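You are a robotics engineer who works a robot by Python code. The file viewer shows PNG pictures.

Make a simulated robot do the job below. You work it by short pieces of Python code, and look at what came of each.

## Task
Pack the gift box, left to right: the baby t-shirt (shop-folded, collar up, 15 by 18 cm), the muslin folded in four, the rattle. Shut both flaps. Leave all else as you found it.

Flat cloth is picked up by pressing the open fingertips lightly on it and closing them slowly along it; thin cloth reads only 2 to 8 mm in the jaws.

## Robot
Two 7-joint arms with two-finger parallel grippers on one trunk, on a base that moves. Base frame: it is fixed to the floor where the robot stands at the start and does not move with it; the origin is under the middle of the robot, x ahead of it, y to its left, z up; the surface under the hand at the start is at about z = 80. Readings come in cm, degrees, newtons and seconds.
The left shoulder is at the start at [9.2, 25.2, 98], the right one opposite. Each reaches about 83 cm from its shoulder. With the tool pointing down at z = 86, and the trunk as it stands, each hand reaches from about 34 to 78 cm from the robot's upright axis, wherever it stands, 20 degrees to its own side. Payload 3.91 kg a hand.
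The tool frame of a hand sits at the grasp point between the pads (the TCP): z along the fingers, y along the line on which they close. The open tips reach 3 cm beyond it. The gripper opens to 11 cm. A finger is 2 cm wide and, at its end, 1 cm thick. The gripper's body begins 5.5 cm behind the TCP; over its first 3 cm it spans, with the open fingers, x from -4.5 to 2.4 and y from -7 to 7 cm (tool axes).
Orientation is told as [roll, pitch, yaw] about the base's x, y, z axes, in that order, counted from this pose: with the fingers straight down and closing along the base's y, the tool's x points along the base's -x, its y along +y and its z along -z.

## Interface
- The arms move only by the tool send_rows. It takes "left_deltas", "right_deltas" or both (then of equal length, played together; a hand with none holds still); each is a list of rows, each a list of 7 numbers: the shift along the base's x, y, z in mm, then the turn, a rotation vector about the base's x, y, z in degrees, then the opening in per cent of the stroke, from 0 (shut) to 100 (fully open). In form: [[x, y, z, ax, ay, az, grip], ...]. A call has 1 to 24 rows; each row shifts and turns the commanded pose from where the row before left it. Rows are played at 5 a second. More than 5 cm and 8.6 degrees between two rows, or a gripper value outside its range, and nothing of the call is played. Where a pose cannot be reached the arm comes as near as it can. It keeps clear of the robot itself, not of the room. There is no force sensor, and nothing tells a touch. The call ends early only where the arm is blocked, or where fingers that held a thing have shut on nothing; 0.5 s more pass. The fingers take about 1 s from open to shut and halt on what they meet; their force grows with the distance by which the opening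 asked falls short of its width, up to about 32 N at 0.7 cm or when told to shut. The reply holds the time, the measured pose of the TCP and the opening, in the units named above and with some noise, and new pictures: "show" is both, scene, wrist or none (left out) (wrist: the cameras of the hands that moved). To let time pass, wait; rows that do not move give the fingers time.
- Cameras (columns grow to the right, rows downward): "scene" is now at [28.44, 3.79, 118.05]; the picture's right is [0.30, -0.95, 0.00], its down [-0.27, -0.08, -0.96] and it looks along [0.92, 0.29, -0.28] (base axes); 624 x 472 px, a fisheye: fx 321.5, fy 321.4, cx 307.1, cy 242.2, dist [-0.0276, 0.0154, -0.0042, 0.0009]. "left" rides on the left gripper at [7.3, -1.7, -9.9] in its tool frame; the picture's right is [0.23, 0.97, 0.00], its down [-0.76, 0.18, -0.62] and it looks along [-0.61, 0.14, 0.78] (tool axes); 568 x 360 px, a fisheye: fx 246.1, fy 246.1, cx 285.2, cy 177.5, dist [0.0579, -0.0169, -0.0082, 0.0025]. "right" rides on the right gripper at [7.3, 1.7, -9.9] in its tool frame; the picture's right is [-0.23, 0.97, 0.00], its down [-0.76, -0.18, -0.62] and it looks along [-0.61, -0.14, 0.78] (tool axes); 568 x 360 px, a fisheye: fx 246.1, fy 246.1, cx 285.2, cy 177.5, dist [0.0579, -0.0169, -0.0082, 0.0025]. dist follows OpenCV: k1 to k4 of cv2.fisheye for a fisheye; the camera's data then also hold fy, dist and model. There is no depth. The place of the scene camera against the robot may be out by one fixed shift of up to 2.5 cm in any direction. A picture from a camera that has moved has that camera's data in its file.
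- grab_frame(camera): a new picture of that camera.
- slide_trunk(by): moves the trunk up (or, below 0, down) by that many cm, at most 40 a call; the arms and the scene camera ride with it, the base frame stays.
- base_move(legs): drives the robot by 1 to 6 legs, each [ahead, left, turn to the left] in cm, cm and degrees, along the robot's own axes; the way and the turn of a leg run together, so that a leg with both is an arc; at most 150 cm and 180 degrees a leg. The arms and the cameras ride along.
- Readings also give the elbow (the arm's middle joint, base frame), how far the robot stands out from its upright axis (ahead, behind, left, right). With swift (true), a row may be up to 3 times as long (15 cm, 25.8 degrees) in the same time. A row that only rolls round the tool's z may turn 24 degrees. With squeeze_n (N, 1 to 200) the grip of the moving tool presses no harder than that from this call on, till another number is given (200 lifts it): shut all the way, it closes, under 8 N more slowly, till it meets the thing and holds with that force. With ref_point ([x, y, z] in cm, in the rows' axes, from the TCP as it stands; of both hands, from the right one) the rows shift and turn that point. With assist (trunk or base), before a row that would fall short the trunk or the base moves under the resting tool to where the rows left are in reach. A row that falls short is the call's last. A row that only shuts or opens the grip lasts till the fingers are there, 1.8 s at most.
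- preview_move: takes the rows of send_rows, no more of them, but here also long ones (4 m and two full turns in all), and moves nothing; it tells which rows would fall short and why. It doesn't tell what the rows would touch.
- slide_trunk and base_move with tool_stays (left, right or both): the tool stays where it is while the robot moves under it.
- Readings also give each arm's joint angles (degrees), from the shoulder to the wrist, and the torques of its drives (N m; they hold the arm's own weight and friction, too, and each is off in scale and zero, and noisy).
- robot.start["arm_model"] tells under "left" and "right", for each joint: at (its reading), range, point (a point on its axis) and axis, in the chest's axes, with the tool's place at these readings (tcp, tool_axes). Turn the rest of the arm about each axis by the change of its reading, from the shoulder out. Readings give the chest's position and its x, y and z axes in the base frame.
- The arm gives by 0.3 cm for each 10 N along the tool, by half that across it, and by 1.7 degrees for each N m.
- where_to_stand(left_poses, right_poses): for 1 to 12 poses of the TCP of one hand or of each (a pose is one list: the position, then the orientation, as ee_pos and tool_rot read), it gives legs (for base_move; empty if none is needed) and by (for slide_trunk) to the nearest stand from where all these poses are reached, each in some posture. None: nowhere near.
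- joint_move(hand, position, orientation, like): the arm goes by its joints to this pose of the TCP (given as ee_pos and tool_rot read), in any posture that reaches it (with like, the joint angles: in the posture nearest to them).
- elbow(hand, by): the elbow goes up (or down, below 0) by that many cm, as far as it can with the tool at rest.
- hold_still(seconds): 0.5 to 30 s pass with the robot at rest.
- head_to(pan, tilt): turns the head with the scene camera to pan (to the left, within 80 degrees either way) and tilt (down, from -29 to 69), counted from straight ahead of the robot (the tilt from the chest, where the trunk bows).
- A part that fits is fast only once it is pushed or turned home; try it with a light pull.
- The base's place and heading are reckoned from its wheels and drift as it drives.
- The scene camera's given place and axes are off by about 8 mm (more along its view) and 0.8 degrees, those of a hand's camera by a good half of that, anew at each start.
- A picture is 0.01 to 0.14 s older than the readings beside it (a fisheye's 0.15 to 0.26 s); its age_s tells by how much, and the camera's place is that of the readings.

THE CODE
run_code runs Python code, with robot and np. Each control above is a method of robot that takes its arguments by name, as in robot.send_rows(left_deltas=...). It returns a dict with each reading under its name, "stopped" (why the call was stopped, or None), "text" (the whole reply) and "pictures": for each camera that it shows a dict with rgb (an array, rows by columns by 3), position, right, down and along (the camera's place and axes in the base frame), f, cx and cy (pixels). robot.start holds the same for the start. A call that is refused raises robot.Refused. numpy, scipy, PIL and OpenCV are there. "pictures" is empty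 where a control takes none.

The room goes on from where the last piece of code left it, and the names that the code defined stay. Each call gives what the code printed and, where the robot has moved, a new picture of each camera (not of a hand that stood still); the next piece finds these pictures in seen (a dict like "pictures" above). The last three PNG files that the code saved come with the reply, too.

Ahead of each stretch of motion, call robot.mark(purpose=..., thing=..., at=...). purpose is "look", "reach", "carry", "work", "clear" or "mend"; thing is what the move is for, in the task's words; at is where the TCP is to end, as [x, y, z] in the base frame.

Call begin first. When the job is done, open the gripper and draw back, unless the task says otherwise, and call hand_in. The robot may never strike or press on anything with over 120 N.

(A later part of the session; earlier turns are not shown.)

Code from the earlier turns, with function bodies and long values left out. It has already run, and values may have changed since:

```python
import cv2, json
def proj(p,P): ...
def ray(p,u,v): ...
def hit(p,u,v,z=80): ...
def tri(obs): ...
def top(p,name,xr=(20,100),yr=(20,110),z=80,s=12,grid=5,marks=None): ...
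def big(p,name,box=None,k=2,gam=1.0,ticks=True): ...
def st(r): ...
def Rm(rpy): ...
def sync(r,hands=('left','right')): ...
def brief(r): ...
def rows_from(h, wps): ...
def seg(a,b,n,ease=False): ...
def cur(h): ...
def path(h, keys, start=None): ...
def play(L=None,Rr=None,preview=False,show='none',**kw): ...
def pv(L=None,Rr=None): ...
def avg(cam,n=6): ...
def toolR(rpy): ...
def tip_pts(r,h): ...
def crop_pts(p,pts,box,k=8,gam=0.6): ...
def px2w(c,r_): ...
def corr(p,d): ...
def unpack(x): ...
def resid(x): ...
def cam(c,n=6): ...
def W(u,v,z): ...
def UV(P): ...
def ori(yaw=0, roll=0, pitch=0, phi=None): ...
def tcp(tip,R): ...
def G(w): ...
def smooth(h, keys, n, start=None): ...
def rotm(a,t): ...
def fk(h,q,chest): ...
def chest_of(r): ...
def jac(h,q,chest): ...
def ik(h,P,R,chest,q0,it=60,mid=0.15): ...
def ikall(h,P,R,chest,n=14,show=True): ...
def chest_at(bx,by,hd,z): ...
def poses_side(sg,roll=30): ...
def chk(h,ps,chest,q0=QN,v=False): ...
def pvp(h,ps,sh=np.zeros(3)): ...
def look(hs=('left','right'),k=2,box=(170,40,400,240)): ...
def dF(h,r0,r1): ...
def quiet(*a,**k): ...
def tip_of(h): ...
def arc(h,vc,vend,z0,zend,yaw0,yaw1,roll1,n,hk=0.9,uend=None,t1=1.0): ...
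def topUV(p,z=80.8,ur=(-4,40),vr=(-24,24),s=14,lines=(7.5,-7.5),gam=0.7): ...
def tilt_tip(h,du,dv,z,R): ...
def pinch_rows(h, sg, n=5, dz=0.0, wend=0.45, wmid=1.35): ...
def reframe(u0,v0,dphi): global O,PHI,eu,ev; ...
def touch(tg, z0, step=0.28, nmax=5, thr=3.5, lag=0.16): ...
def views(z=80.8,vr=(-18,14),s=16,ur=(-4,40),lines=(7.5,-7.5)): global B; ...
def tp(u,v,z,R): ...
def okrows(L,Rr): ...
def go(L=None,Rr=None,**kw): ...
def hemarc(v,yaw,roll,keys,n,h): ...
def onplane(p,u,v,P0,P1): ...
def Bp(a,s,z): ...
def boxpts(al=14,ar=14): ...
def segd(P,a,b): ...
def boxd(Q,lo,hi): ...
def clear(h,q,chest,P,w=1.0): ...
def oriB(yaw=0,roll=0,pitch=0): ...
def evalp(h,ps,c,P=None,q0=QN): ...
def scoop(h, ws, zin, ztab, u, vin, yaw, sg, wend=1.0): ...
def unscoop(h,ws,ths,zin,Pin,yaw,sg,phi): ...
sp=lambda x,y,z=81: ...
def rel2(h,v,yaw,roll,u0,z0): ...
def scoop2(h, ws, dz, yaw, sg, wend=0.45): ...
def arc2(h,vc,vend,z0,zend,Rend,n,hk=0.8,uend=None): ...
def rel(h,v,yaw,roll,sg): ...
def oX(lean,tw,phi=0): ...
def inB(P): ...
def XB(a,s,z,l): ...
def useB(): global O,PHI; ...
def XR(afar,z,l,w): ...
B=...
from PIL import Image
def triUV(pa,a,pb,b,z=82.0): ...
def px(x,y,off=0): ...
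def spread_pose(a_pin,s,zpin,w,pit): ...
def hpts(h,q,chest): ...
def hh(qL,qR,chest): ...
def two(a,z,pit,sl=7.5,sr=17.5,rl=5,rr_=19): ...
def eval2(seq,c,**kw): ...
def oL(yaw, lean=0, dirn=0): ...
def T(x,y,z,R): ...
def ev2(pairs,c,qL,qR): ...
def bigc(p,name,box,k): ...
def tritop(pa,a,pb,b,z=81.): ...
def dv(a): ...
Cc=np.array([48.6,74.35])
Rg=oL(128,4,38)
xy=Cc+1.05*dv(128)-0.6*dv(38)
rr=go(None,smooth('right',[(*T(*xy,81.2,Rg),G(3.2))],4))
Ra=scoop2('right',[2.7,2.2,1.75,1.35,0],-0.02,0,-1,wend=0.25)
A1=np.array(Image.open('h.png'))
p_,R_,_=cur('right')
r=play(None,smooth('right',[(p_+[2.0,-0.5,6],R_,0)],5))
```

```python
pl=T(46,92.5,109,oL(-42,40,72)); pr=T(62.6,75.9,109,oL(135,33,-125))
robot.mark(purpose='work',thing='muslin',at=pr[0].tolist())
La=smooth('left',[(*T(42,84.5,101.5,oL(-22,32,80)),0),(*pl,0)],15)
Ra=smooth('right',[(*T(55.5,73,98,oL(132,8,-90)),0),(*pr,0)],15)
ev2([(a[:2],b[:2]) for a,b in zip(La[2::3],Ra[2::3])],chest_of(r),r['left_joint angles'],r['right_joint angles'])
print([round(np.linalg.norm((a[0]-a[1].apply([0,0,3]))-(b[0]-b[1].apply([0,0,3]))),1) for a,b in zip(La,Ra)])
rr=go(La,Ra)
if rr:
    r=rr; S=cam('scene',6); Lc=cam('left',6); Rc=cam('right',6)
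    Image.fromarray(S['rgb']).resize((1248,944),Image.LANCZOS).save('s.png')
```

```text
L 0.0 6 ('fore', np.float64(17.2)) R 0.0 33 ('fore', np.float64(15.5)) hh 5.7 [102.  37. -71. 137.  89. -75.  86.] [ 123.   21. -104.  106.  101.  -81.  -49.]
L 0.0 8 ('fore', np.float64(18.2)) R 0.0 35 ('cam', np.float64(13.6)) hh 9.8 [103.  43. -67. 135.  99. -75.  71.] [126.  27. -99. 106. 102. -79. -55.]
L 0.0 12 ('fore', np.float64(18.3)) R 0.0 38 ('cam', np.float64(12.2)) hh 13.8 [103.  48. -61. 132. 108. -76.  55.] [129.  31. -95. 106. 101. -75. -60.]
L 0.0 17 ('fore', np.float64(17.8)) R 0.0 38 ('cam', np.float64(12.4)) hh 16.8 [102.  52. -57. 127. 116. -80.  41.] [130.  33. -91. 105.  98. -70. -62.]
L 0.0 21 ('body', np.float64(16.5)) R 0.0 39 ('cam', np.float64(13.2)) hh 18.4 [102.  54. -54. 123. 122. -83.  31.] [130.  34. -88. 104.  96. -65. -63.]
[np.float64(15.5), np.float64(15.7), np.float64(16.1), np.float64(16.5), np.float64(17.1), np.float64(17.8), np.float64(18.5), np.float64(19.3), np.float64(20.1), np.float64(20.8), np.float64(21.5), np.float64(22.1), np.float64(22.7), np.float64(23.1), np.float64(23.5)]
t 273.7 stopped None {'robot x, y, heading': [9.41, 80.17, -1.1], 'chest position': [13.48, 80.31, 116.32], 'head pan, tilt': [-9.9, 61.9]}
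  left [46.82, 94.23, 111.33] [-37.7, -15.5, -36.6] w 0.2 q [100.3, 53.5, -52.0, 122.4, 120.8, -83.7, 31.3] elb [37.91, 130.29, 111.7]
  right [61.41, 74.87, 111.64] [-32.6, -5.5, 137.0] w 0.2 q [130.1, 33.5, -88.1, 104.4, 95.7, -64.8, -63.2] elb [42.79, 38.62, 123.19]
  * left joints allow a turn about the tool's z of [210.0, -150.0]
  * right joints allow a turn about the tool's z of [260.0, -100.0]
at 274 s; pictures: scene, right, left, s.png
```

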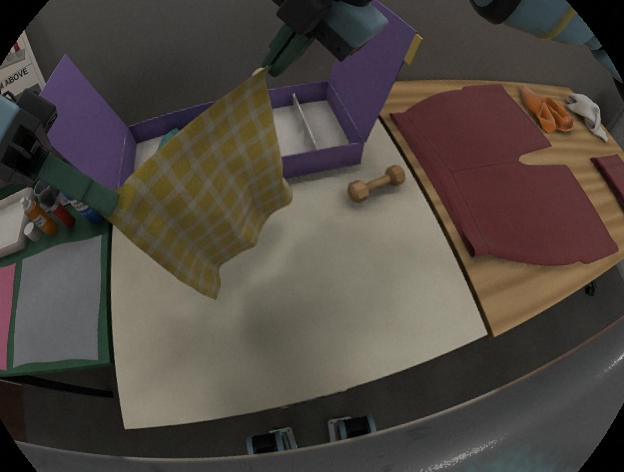

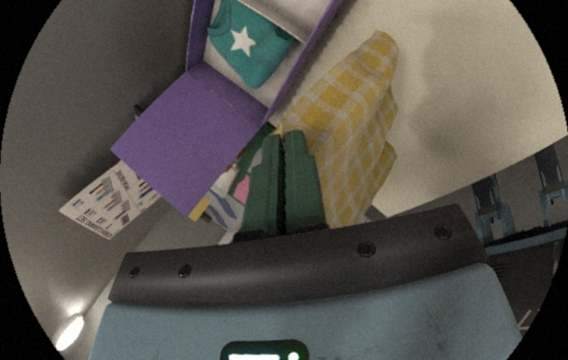

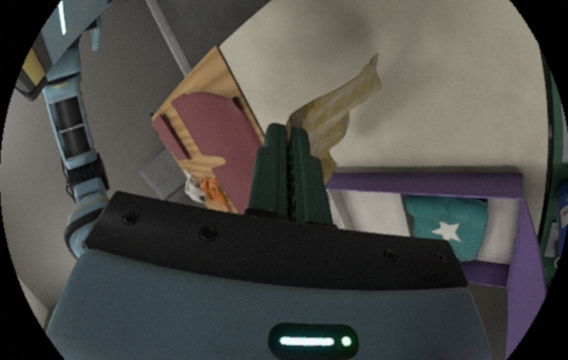

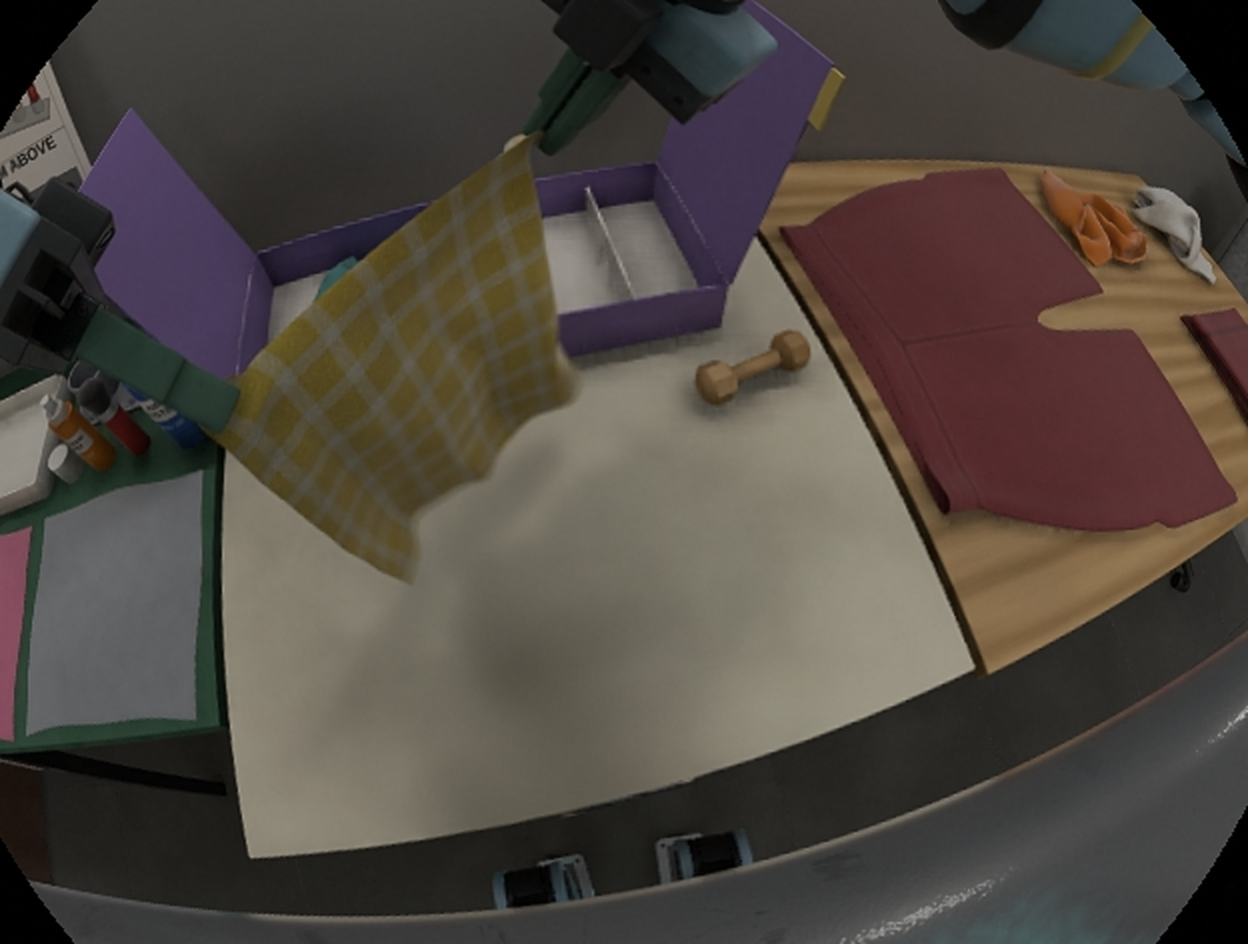

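```python
S=cam('scene',16)
tl,tr=tip_of('left'),tip_of('right'); e_=(tr-tl)/np.linalg.norm(tr-tl)
s_=26; us=np.arange(-6,30,1/s_); zs_=np.arange(112,76,-1/s_); U,Z=np.meshgrid(us,zs_)
P=np.dstack([tl[0]+U*e_[0],tl[1]+U*e_[1],Z]); uv,th=proj(S,P)
im=cv2.remap(S['rgb'],uv[...,0].astype('f4'),uv[...,1].astype('f4'),cv2.INTER_CUBIC).astype(float); im=np.clip((im-40)*2.0,0,255).astype('u1')
for u in range(-5,30,5): cv2.putText(im,str(u),(int((u+6)*s_),14),0,.5,(255,0,0),1); cv2.line(im,(int((u+6)*s_),0),(int((u+6)*s_),25),(255,0,0),1)
for z in range(80,112,5): cv2.putText(im,str(z),(2,int((112-z)*s_)),0,.5,(255,0,0),1); cv2.line(im,(0,int((112-z)*s_)),(45,int((112-z)*s_)),(255,0,0),1)
Image.fromarray(im).save('a.png')
print(tri([(S,205.5,291),(Lc,378,53)]))
bigc(Rc,'r.png',(250,15,420,235),4); bigc(Lc,'l.png',(270,35,400,195),5)
```

```text
(array([45.6 , 89.7 , 87.42]), array([0.36, 0.36]))
at 276 s; pictures: a.png, r.png, l.png
```

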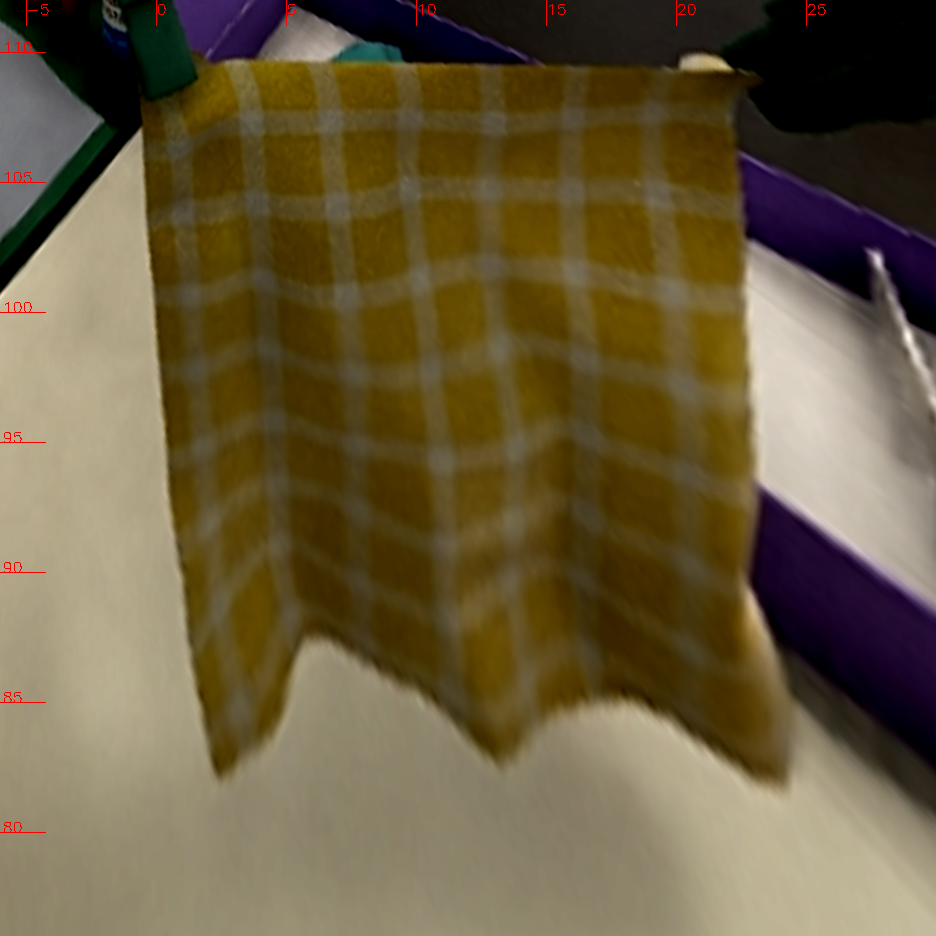

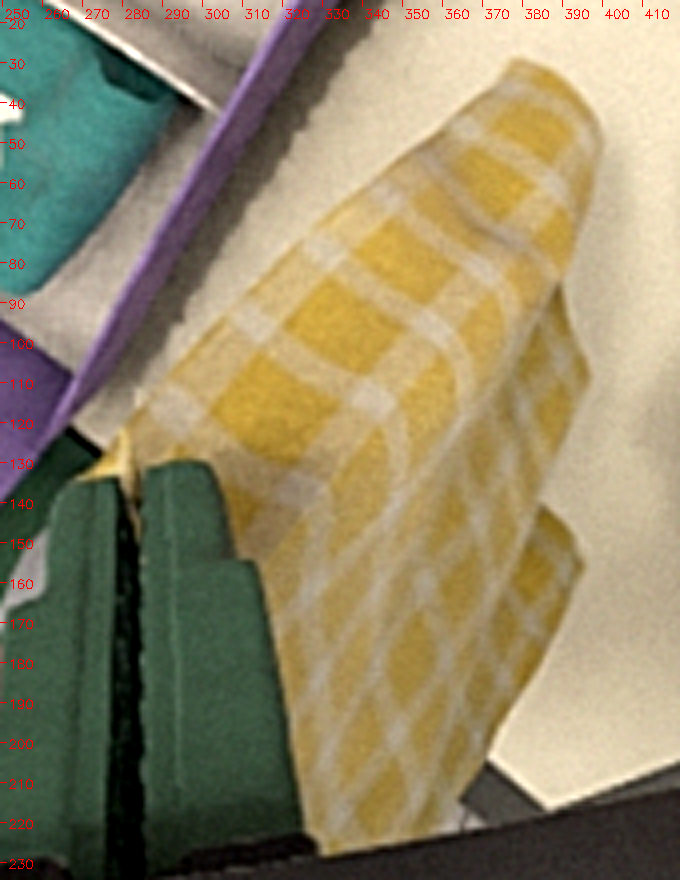

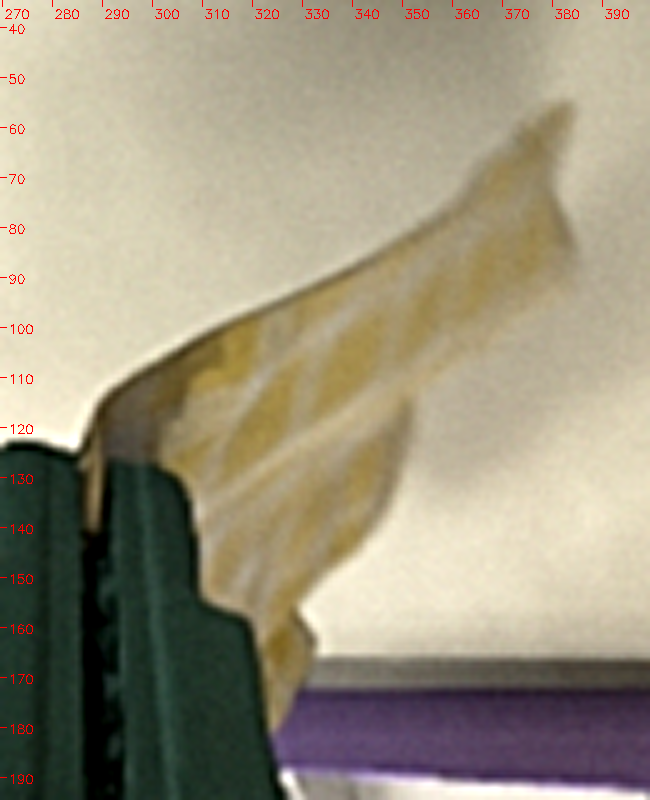

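```python
Mid=(tip_of('left')+tip_of('right'))[:2]/2; dd=dv(-135); ee=dv(-45)
def pair(d,z,lL,dL,lR,half=11.62,yl=-45,dR=-135):
    c=Mid+d*dd; return (*T(*(c-half*ee),z,oL(yl,lL,dL)),0),(*T(*(c+half*ee),z,oL(135,lR,dR)),0)
ks=[pair(1.2,105.3,38,66,28),pair(6.2,102.8,36,60,24),pair(11.3,99.3,33,54,18),pair(16,95.3,29,48,10),pair(20,91.8,27,45,3)]
La=smooth('left',[k_[0] for k_ in ks],18); Ra=smooth('right',[k_[1] for k_ in ks],18)
ev2([(a[:2],b[:2]) for a,b in zip(La[2::3],Ra[2::3])],chest_of(r),r['left_joint angles'],r['right_joint angles'])
print([float(round(np.linalg.norm((a[0]-a[1].apply([0,0,3]))-(b[0]-b[1].apply([0,0,3]))),1)) for a,b in zip(La,Ra)])
robot.mark(purpose='work',thing='muslin',at=Ra[-1][0].tolist())
rr=go(La,Ra)
if rr:
    r=rr; O=Mid.copy(); PHI=45; reframe(0,0,0)
    views(z=80.3,vr=(-19,19),ur=(-26,4),s=15,lines=(12.85,-12.85))
```

```text
L 0.0 20 ('fore', np.float64(15.6)) R 0.0 36 ('cam', np.float64(12.9)) hh 16.8 [ 98.  52. -55. 123. 118. -84.  30.] [130.  33. -92. 107.  91. -67. -59.]
L 0.0 16 ('fore', np.float64(16.4)) R 0.0 30 ('cam', np.float64(12.3)) hh 15.9 [ 98.  47. -59. 127. 114. -83.  36.] [130.  37. -94. 114.  90. -68. -57.]
L 0.0 12 ('fore', np.float64(17.0)) R 0.0 23 ('cam', np.float64(12.3)) hh 15.3 [ 98.  41. -64. 131. 109. -81.  45.] [130.  41. -96. 120.  90. -71. -56.]
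L 0.0 10 ('fore', np.float64(16.5)) R 0.0 19 ('cam', np.float64(13.2)) hh 14.7 [ 98.  34. -71. 133. 101. -80.  53.] [128.  45. -99. 124.  90. -73. -56.]
L 0.0 10 ('up', np.float64(14.6)) R 0.0 17 ('cam', np.float64(14.3)) hh 14.2 [ 97.  27. -77. 134.  94. -79.  60.] [ 127.   46. -103.  127.   90.  -76.  -56.]
L 0.0 10 ('up', np.float64(13.6)) R 0.0 15 ('cam', np.float64(15.3)) hh 13.9 [ 95.  22. -81. 133.  89. -79.  65.] [ 126.   47. -105.  128.   89.  -77.  -56.]
[23.4, 23.4, 23.3, 23.1, 23.1, 23.2, 23.2, 23.2, 23.2, 23.2, 23.2, 23.2, 23.2, 23.2, 23.2, 23.2, 23.2, 23.2]
t 280.3 stopped None {'robot x, y, heading': [9.41, 80.17, -1.1], 'chest position': [13.47, 80.26, 116.28], 'head pan, tilt': [-9.9, 61.9]}
  left [33.12, 79.12, 94.56] [-26.8, -0.6, -44.8] w 0.2 q [95.6, 22.4, -81.3, 133.4, 88.3, -78.4, 64.6] elb [46.3, 114.7, 105.21]
  right [48.17, 61.83, 94.83] [-3.6, -0.5, 135.4] w 0.2 q [125.3, 47.8, -104.9, 128.5, 89.4, -76.8, -56.6] elb [38.48, 31.79, 119.0]
  * left joints allow a turn about the tool's z of [230.0, -100.0]
  * right joints allow a turn about the tool's z of [220.0, -110.0]
at 281 s; pictures: scene, right, left, h.png, a.png
```

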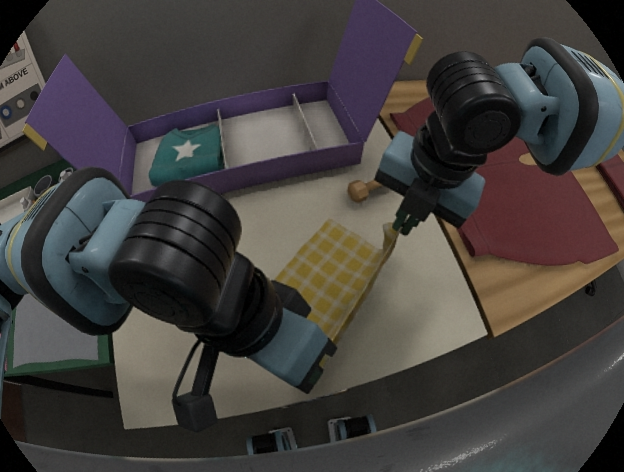

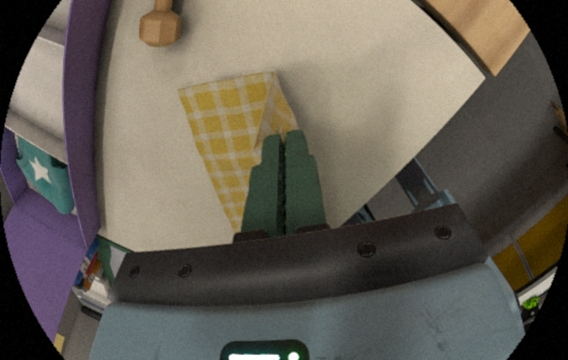

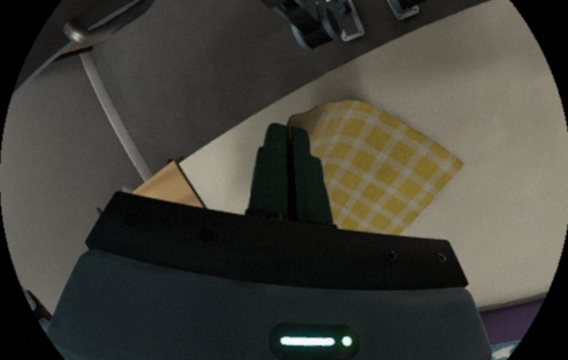

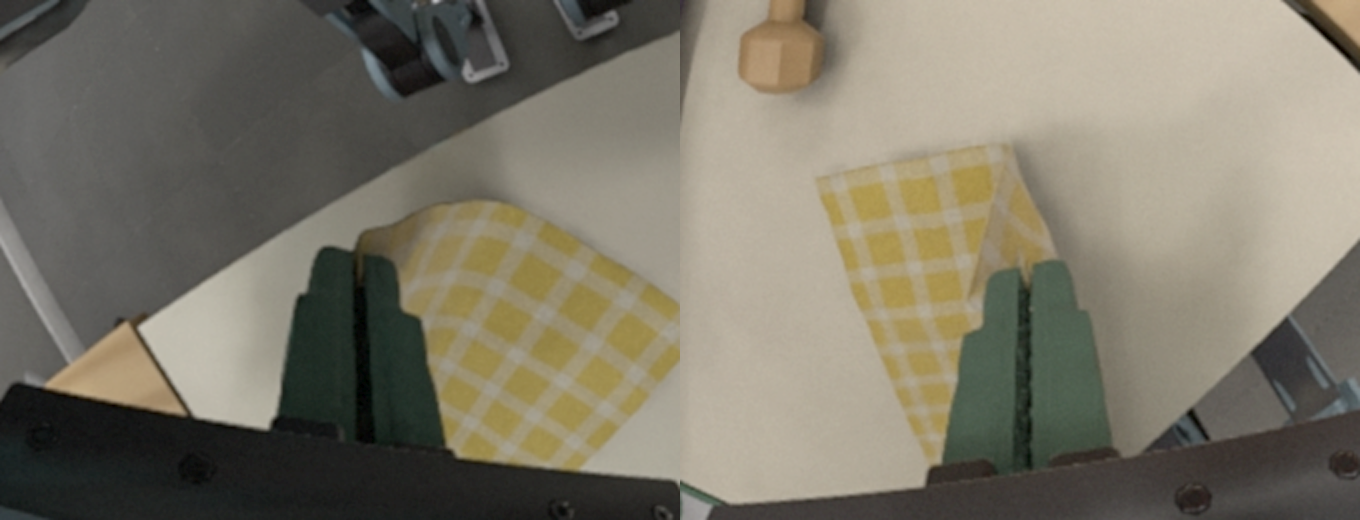

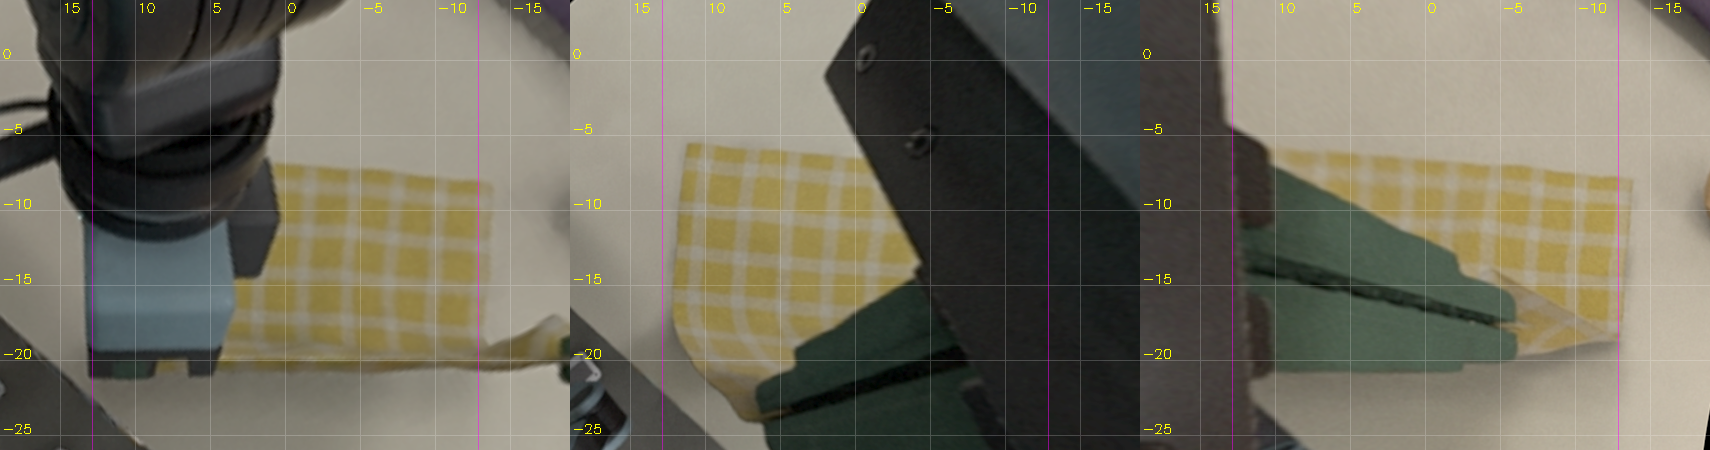

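```python
Rc=cam('right',10); S=cam('scene',16); Lc=cam('left',10)
bigc(Rc,'r.png',(170,55,340,200),6); bigc(S,'s.png',(320,195,430,300),9); bigc(Lc,'l.png',(270,85,475,240),5)
for p_,u_ in[(Lc,(463.5,163)),(Rc,(179,89.5)),(S,(330,218.5))]: print(UV(hit(p_,*u_,80.25)))
```

```text
[-5.51 11.21]
[ -8.1  -13.67]
[ -8.38 -13.81]
at 281 s; pictures: r.png, s.png, l.png
```

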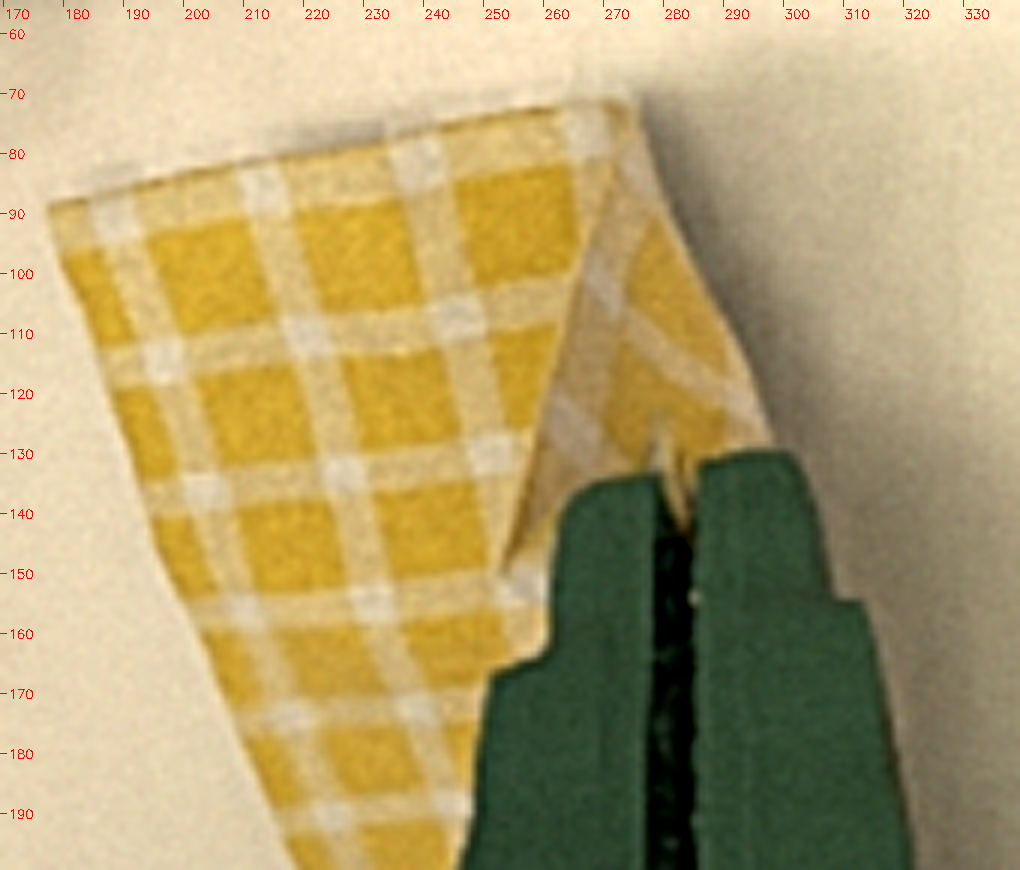

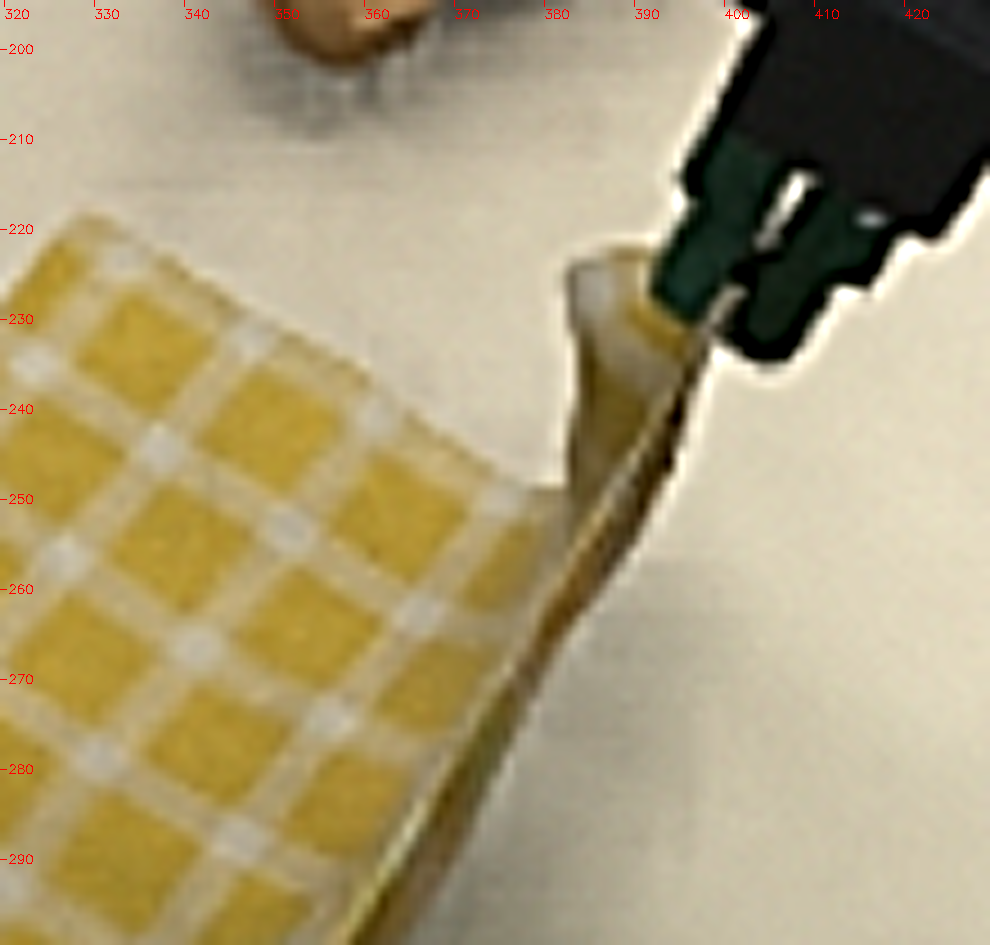

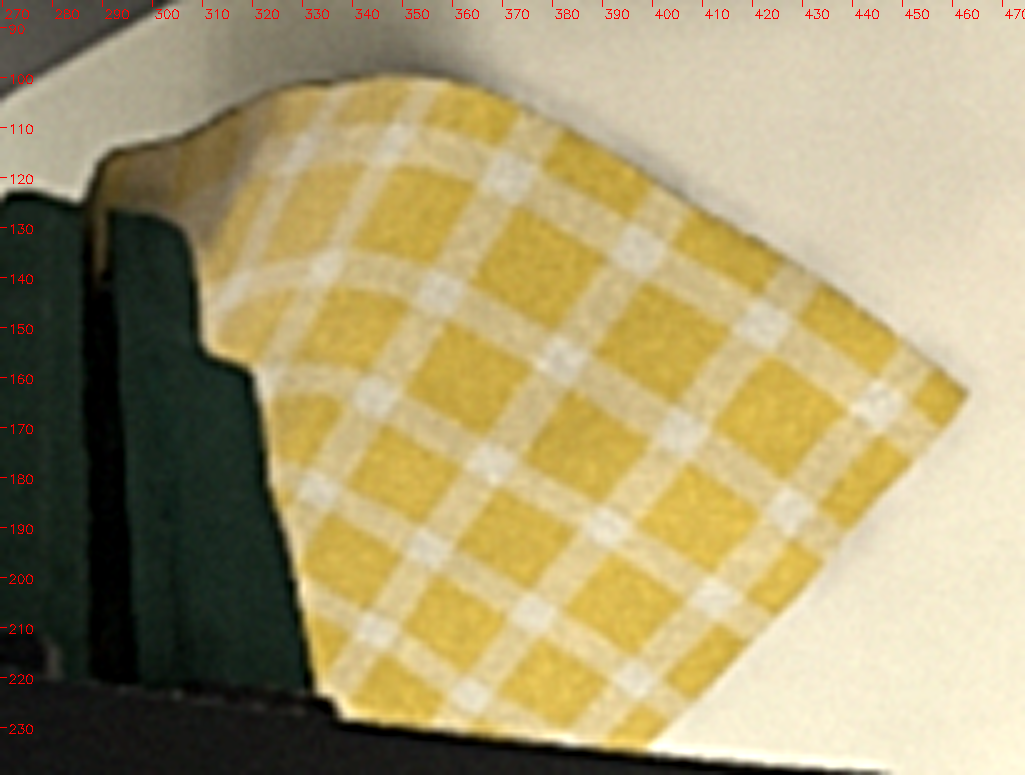

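```python
reframe(-6.85,-1.25,-6.2); print(O,PHI,UV(tip_of('left')),UV(tip_of('right')))
def pr2(uL,uR,z,lL,lR,vL=11.3,vR=-11.1,g=0):
    return (*T(*W(uL,vL,0)[:2],z,oL(PHI-90,lL,PHI)),g),(*T(*W(uR,vR,0)[:2],z,oL(PHI+90,lR,PHI)),g)
ks=[pr2(-14.6,-14.2,90.2,27,0),pr2(-10.5,-10.5,89.7,27,7),pr2(-6.6,-6.7,87.3,26,14),pr2(-3.7,-3.9,83.6,25,20)]
La=smooth('left',[k_[0] for k_ in ks],14); Ra=smooth('right',[k_[1] for k_ in ks],14)
ev2([(a[:2],b[:2]) for a,b in zip(La[1::3],Ra[1::3])]+[tuple(x[:2] for x in pr2(-2.2,-2.4,81,25,22))],chest_of(r),r['left_joint angles'],r['right_joint angles'])
robot.mark(purpose='work',thing='muslin',at=Ra[-1][0].tolist())
rr=go(La,Ra)
if rr:
    r=rr; views(z=80.4,vr=(-17,17),ur=(-18,5),s=17,lines=(12.55,-12.55))
    Image.fromarray(np.hstack([bigc(B[h_],None,(150,0,450,230),3) for h_ in('left','right')])).save('h.png')
```

```text
[50.34 78.47] 38.8 [-14.46  11.37] [-11.95 -11.73]
L 0.0 12 ('up', np.float64(13.7)) R 0.0 13 ('cam', np.float64(17.0)) hh 13.3 [ 95.  22. -83. 132.  89. -79.  60.] [ 125.   48. -106.  131.   88.  -78.  -52.]
L 0.0 14 ('up', np.float64(14.3)) R 0.0 18 ('cam', np.float64(16.0)) hh 13.1 [ 94.  24. -83. 130.  90. -79.  53.] [ 124.   44. -107.  126.   91.  -80.  -49.]
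L 0.0 17 ('up', np.float64(16.1)) R 0.0 31 ('cam', np.float64(11.7)) hh 12.2 [ 94.  30. -82. 127.  92. -80.  44.] [ 122.   33. -107.  111.   97.  -84.  -54.]
L 0.0 20 ('fore', np.float64(16.3)) R 0.0 29 ('cam', np.float64(9.4)) hh 11.7 [ 92.  33. -84. 124.  91. -79.  37.] [ 119.   24. -110.   99.  100.  -85.  -58.]
L 0.0 23 ('fore', np.float64(16.2)) R 0.0 29 ('body', np.float64(7.3)) hh 11.5 [ 90.  35. -85. 121.  89. -78.  33.] [ 117.   18. -112.   89.  102.  -86.  -62.]
L 0.0 26 ('body', np.float64(15.6)) R 0.0 29 ('body', np.float64(5.0)) hh 11.4 [ 88.  36. -86. 117.  87. -77.  28.] [ 115.   14. -114.   81.  103.  -86.  -66.]
t 283.8 stopped None {'robot x, y, heading': [9.41, 80.17, -1.1], 'chest position': [13.45, 80.28, 116.39], 'head pan, tilt': [-9.9, 61.9]}
  left [41.47, 85.77, 86.25] [-25.1, -0.2, -51.1] w 0.2 q [89.4, 34.6, -84.5, 120.4, 88.1, -78.3, 32.7] elb [42.5, 121.29, 103.3]
  right [55.01, 68.04, 86.41] [19.8, 0.1, 128.8] w 0.2 q [114.9, 19.2, -109.5, 89.7, 99.9, -87.9, -61.4] elb [46.88, 46.1, 114.5]
  * left joints allow a turn about the tool's z of [200.0, -140.0]
  * right joints allow a turn about the tool's z of [250.0, -110.0]
at 284 s; pictures: scene, right, left, a.png, h.png
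```

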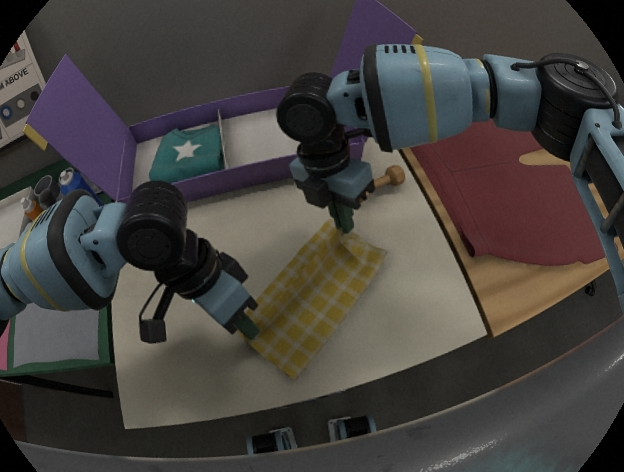

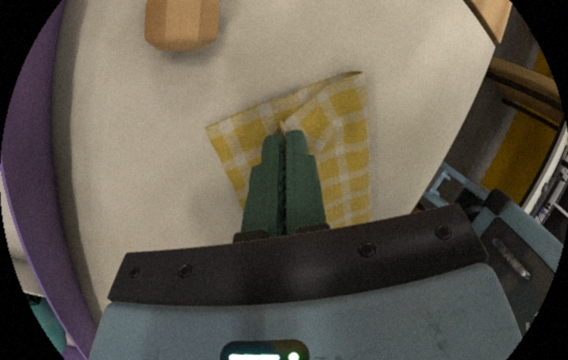

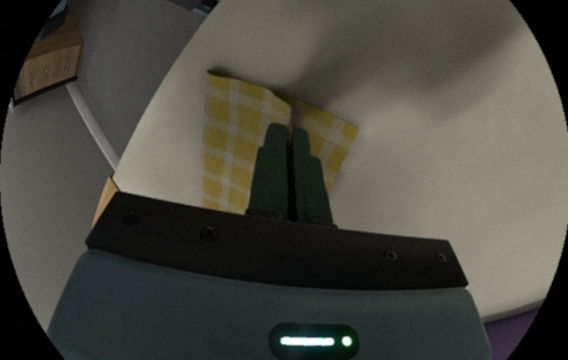

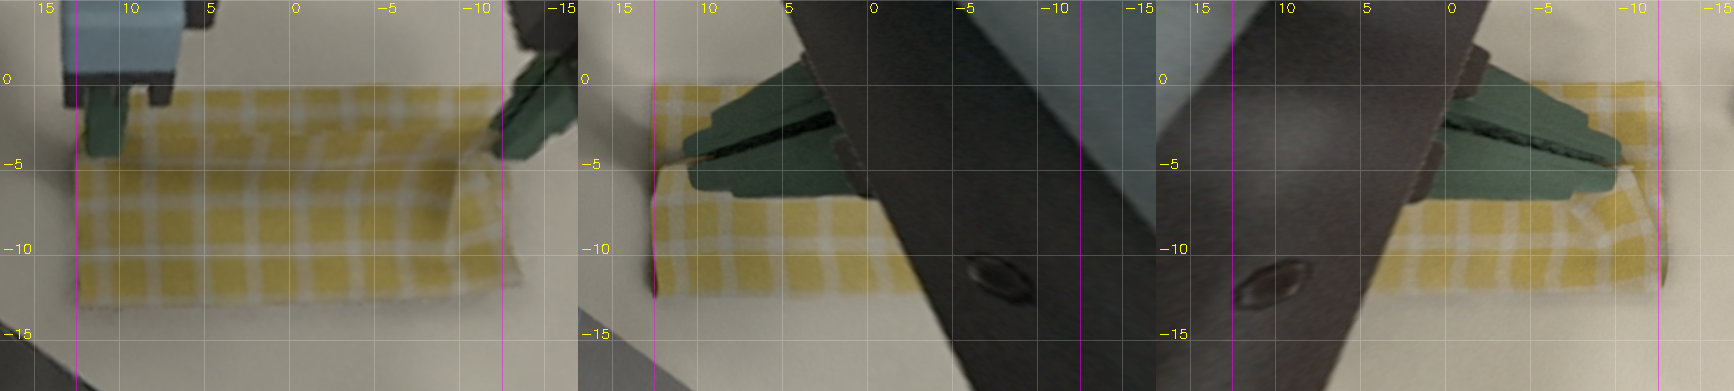

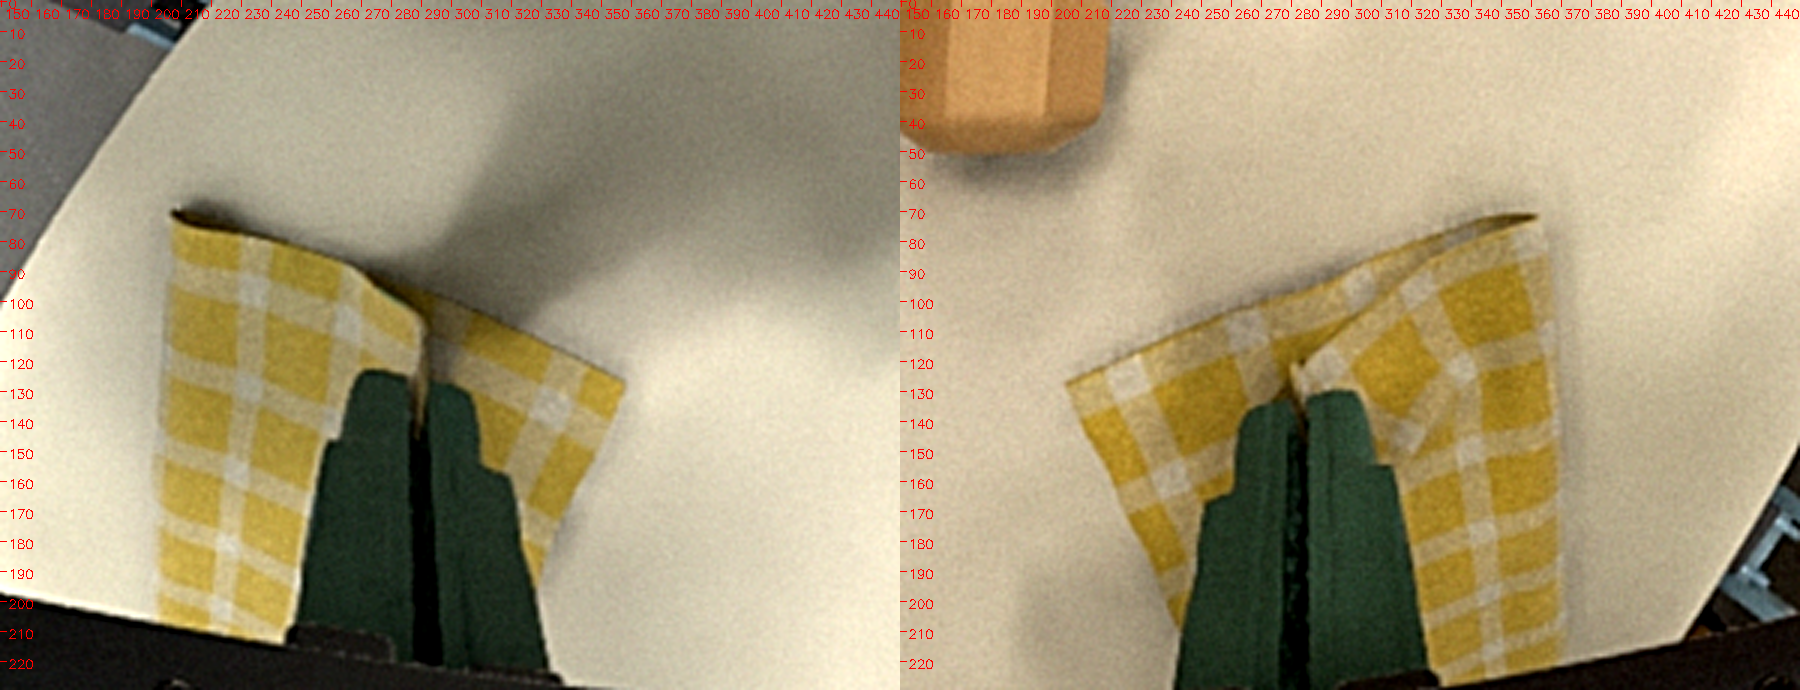

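```python
k0=pr2(-2.1,-2.4,81.3,28,26,vL=11.3,vR=-11.25)
La=smooth('left',[k0[0]],4); Ra=smooth('right',[k0[1]],4)
def relrows(u0,v,l,yaw):
    R_=oL(yaw,l,PHI); out=[]; c_,s_=np.cos(np.radians(l)),np.sin(np.radians(l))
    for w,du,dz in[(1.4,1.0,0.05),(1.4,1.15,0.06),(2.2,1.9,0.05),(3.0,2.7,0.05),(3.0,3.3,0.8),(3.0,3.8,2.5),(3.0,4.0,4.5)]:
        out.append((tp(u0+du-w/2*c_,v,81.3+dz+w/2*s_,R_),R_,G(w)))
    return out
robot.mark(purpose='work',thing='muslin',at=k0[1][0].tolist())
rr=go(La,Ra)
if rr:
    H1=[bigc(cam(h_,3),None,(180,30,420,200),3) for h_ in('left','right')]
    robot.mark(purpose='clear',thing='muslin',at=(k0[1][0]+[2,2,5]).tolist())
    r=go(relrows(-2.1,11.3,28,PHI-90),relrows(-2.4,-11.25,26,PHI+90))
    views(z=80.4,vr=(-17,17),ur=(-18,5),s=17,lines=(12.55,-12.55))
    Image.fromarray(np.vstack([np.hstack(H1),np.hstack([bigc(B[h_],None,(180,30,420,200),3) for h_ in('left','right')])])).save('h.png')
```

```text
t 285.2 stopped None {'robot x, y, heading': [9.41, 80.17, -1.1], 'chest position': [13.44, 80.27, 116.39], 'head pan, tilt': [-9.9, 61.9]}
  left [42.82, 86.78, 83.86] [-27.9, 0.0, -51.3] w 0.2 q [86.7, 36.1, -84.5, 115.4, 89.6, -76.6, 25.3] elb [41.6, 122.11, 102.21]
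  right [56.5, 69.05, 84.03] [25.8, 0.2, 128.7] w 0.2 q [111.2, 12.4, -110.4, 77.0, 101.6, -92.2, -66.7] elb [47.61, 49.93, 112.3]
  * left joints allow a turn about the tool's z of [190.0, -140.0]
  * right joints allow a turn about the tool's z of [250.0, -100.0]
t 287.0 stopped None {'robot x, y, heading': [9.41, 80.17, -1.1], 'chest position': [13.48, 80.28, 116.34], 'head pan, tilt': [-9.9, 61.9]}
  left [44.93, 88.52, 89.13] [-27.9, 0.0, -51.3] w 3.0 q [92.4, 38.7, -80.8, 116.2, 97.3, -81.0, 24.2] elb [42.08, 123.39, 105.21]
  right [58.61, 70.66, 89.2] [26.0, -0.2, 128.7] w 3.02 q [115.6, 9.5, -108.1, 72.1, 105.9, -97.3, -69.2] elb [48.01, 51.69, 114.91]
  * left joints allow a turn about the tool's z of [190.0, -150.0]
  * right joints allow a turn about the tool's z of [250.0, -100.0]
at 287 s; pictures: scene, right, left, a.png, h.png
```

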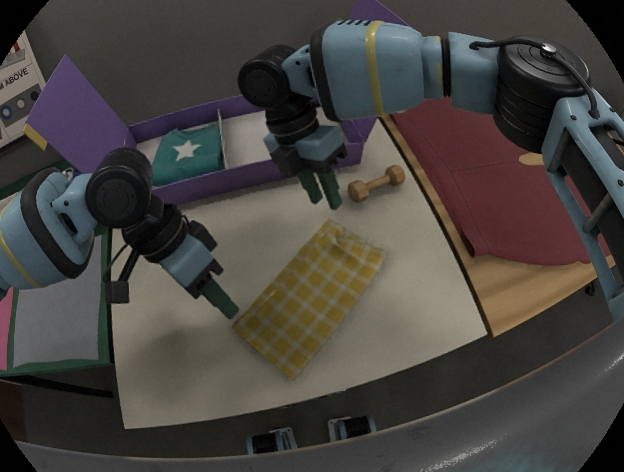

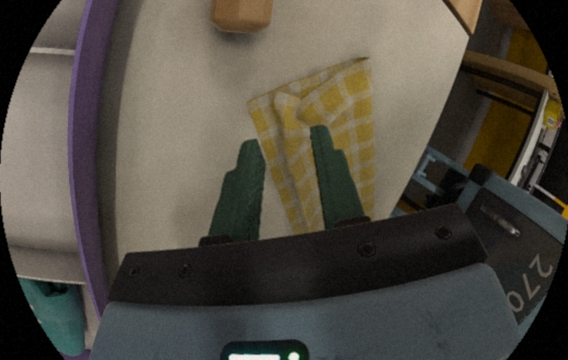

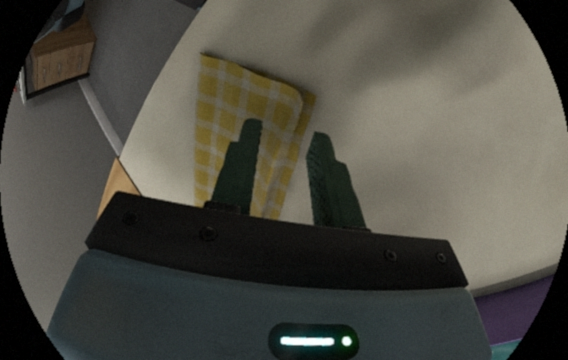

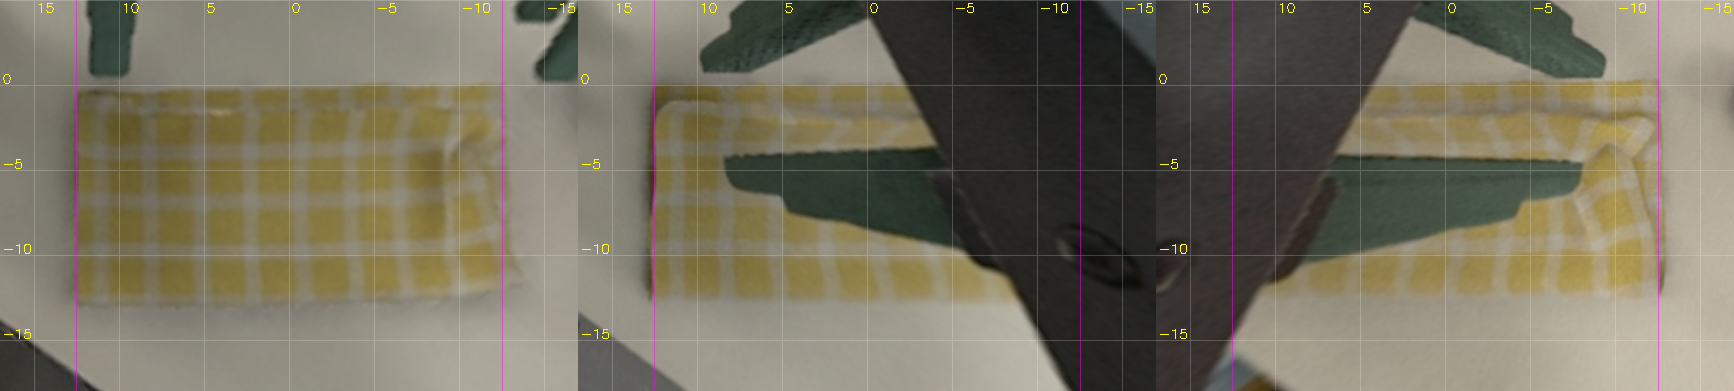

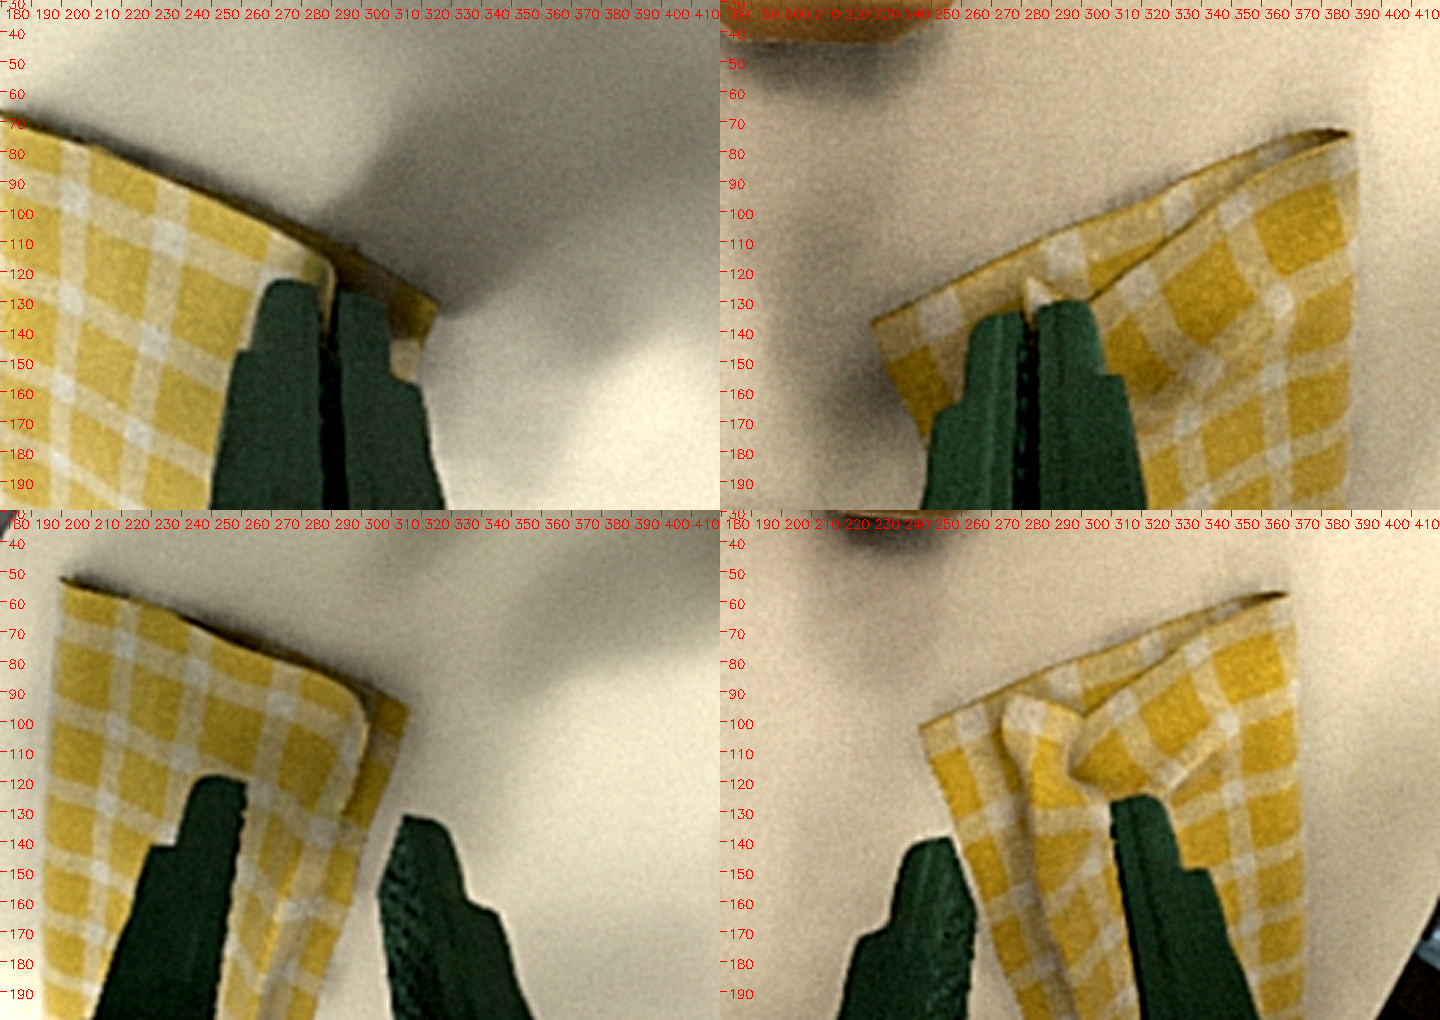

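```python
A0=[bigc(B[h_],None,(180,40,400,190),4) for h_ in('left','right')]
r=robot.hold_still(seconds=2)
Lc=cam('left',10); Rc=cam('right',10); S=cam('scene',16)
Image.fromarray(np.vstack([np.hstack(A0),np.hstack([bigc(p_,None,(180,40,400,190),4) for p_ in(Lc,Rc)])])).save('h.png')
bigc(S,'s.png',(222,210,400,388),6)
```

```text
at 289 s; pictures: scene, h.png, s.png
```

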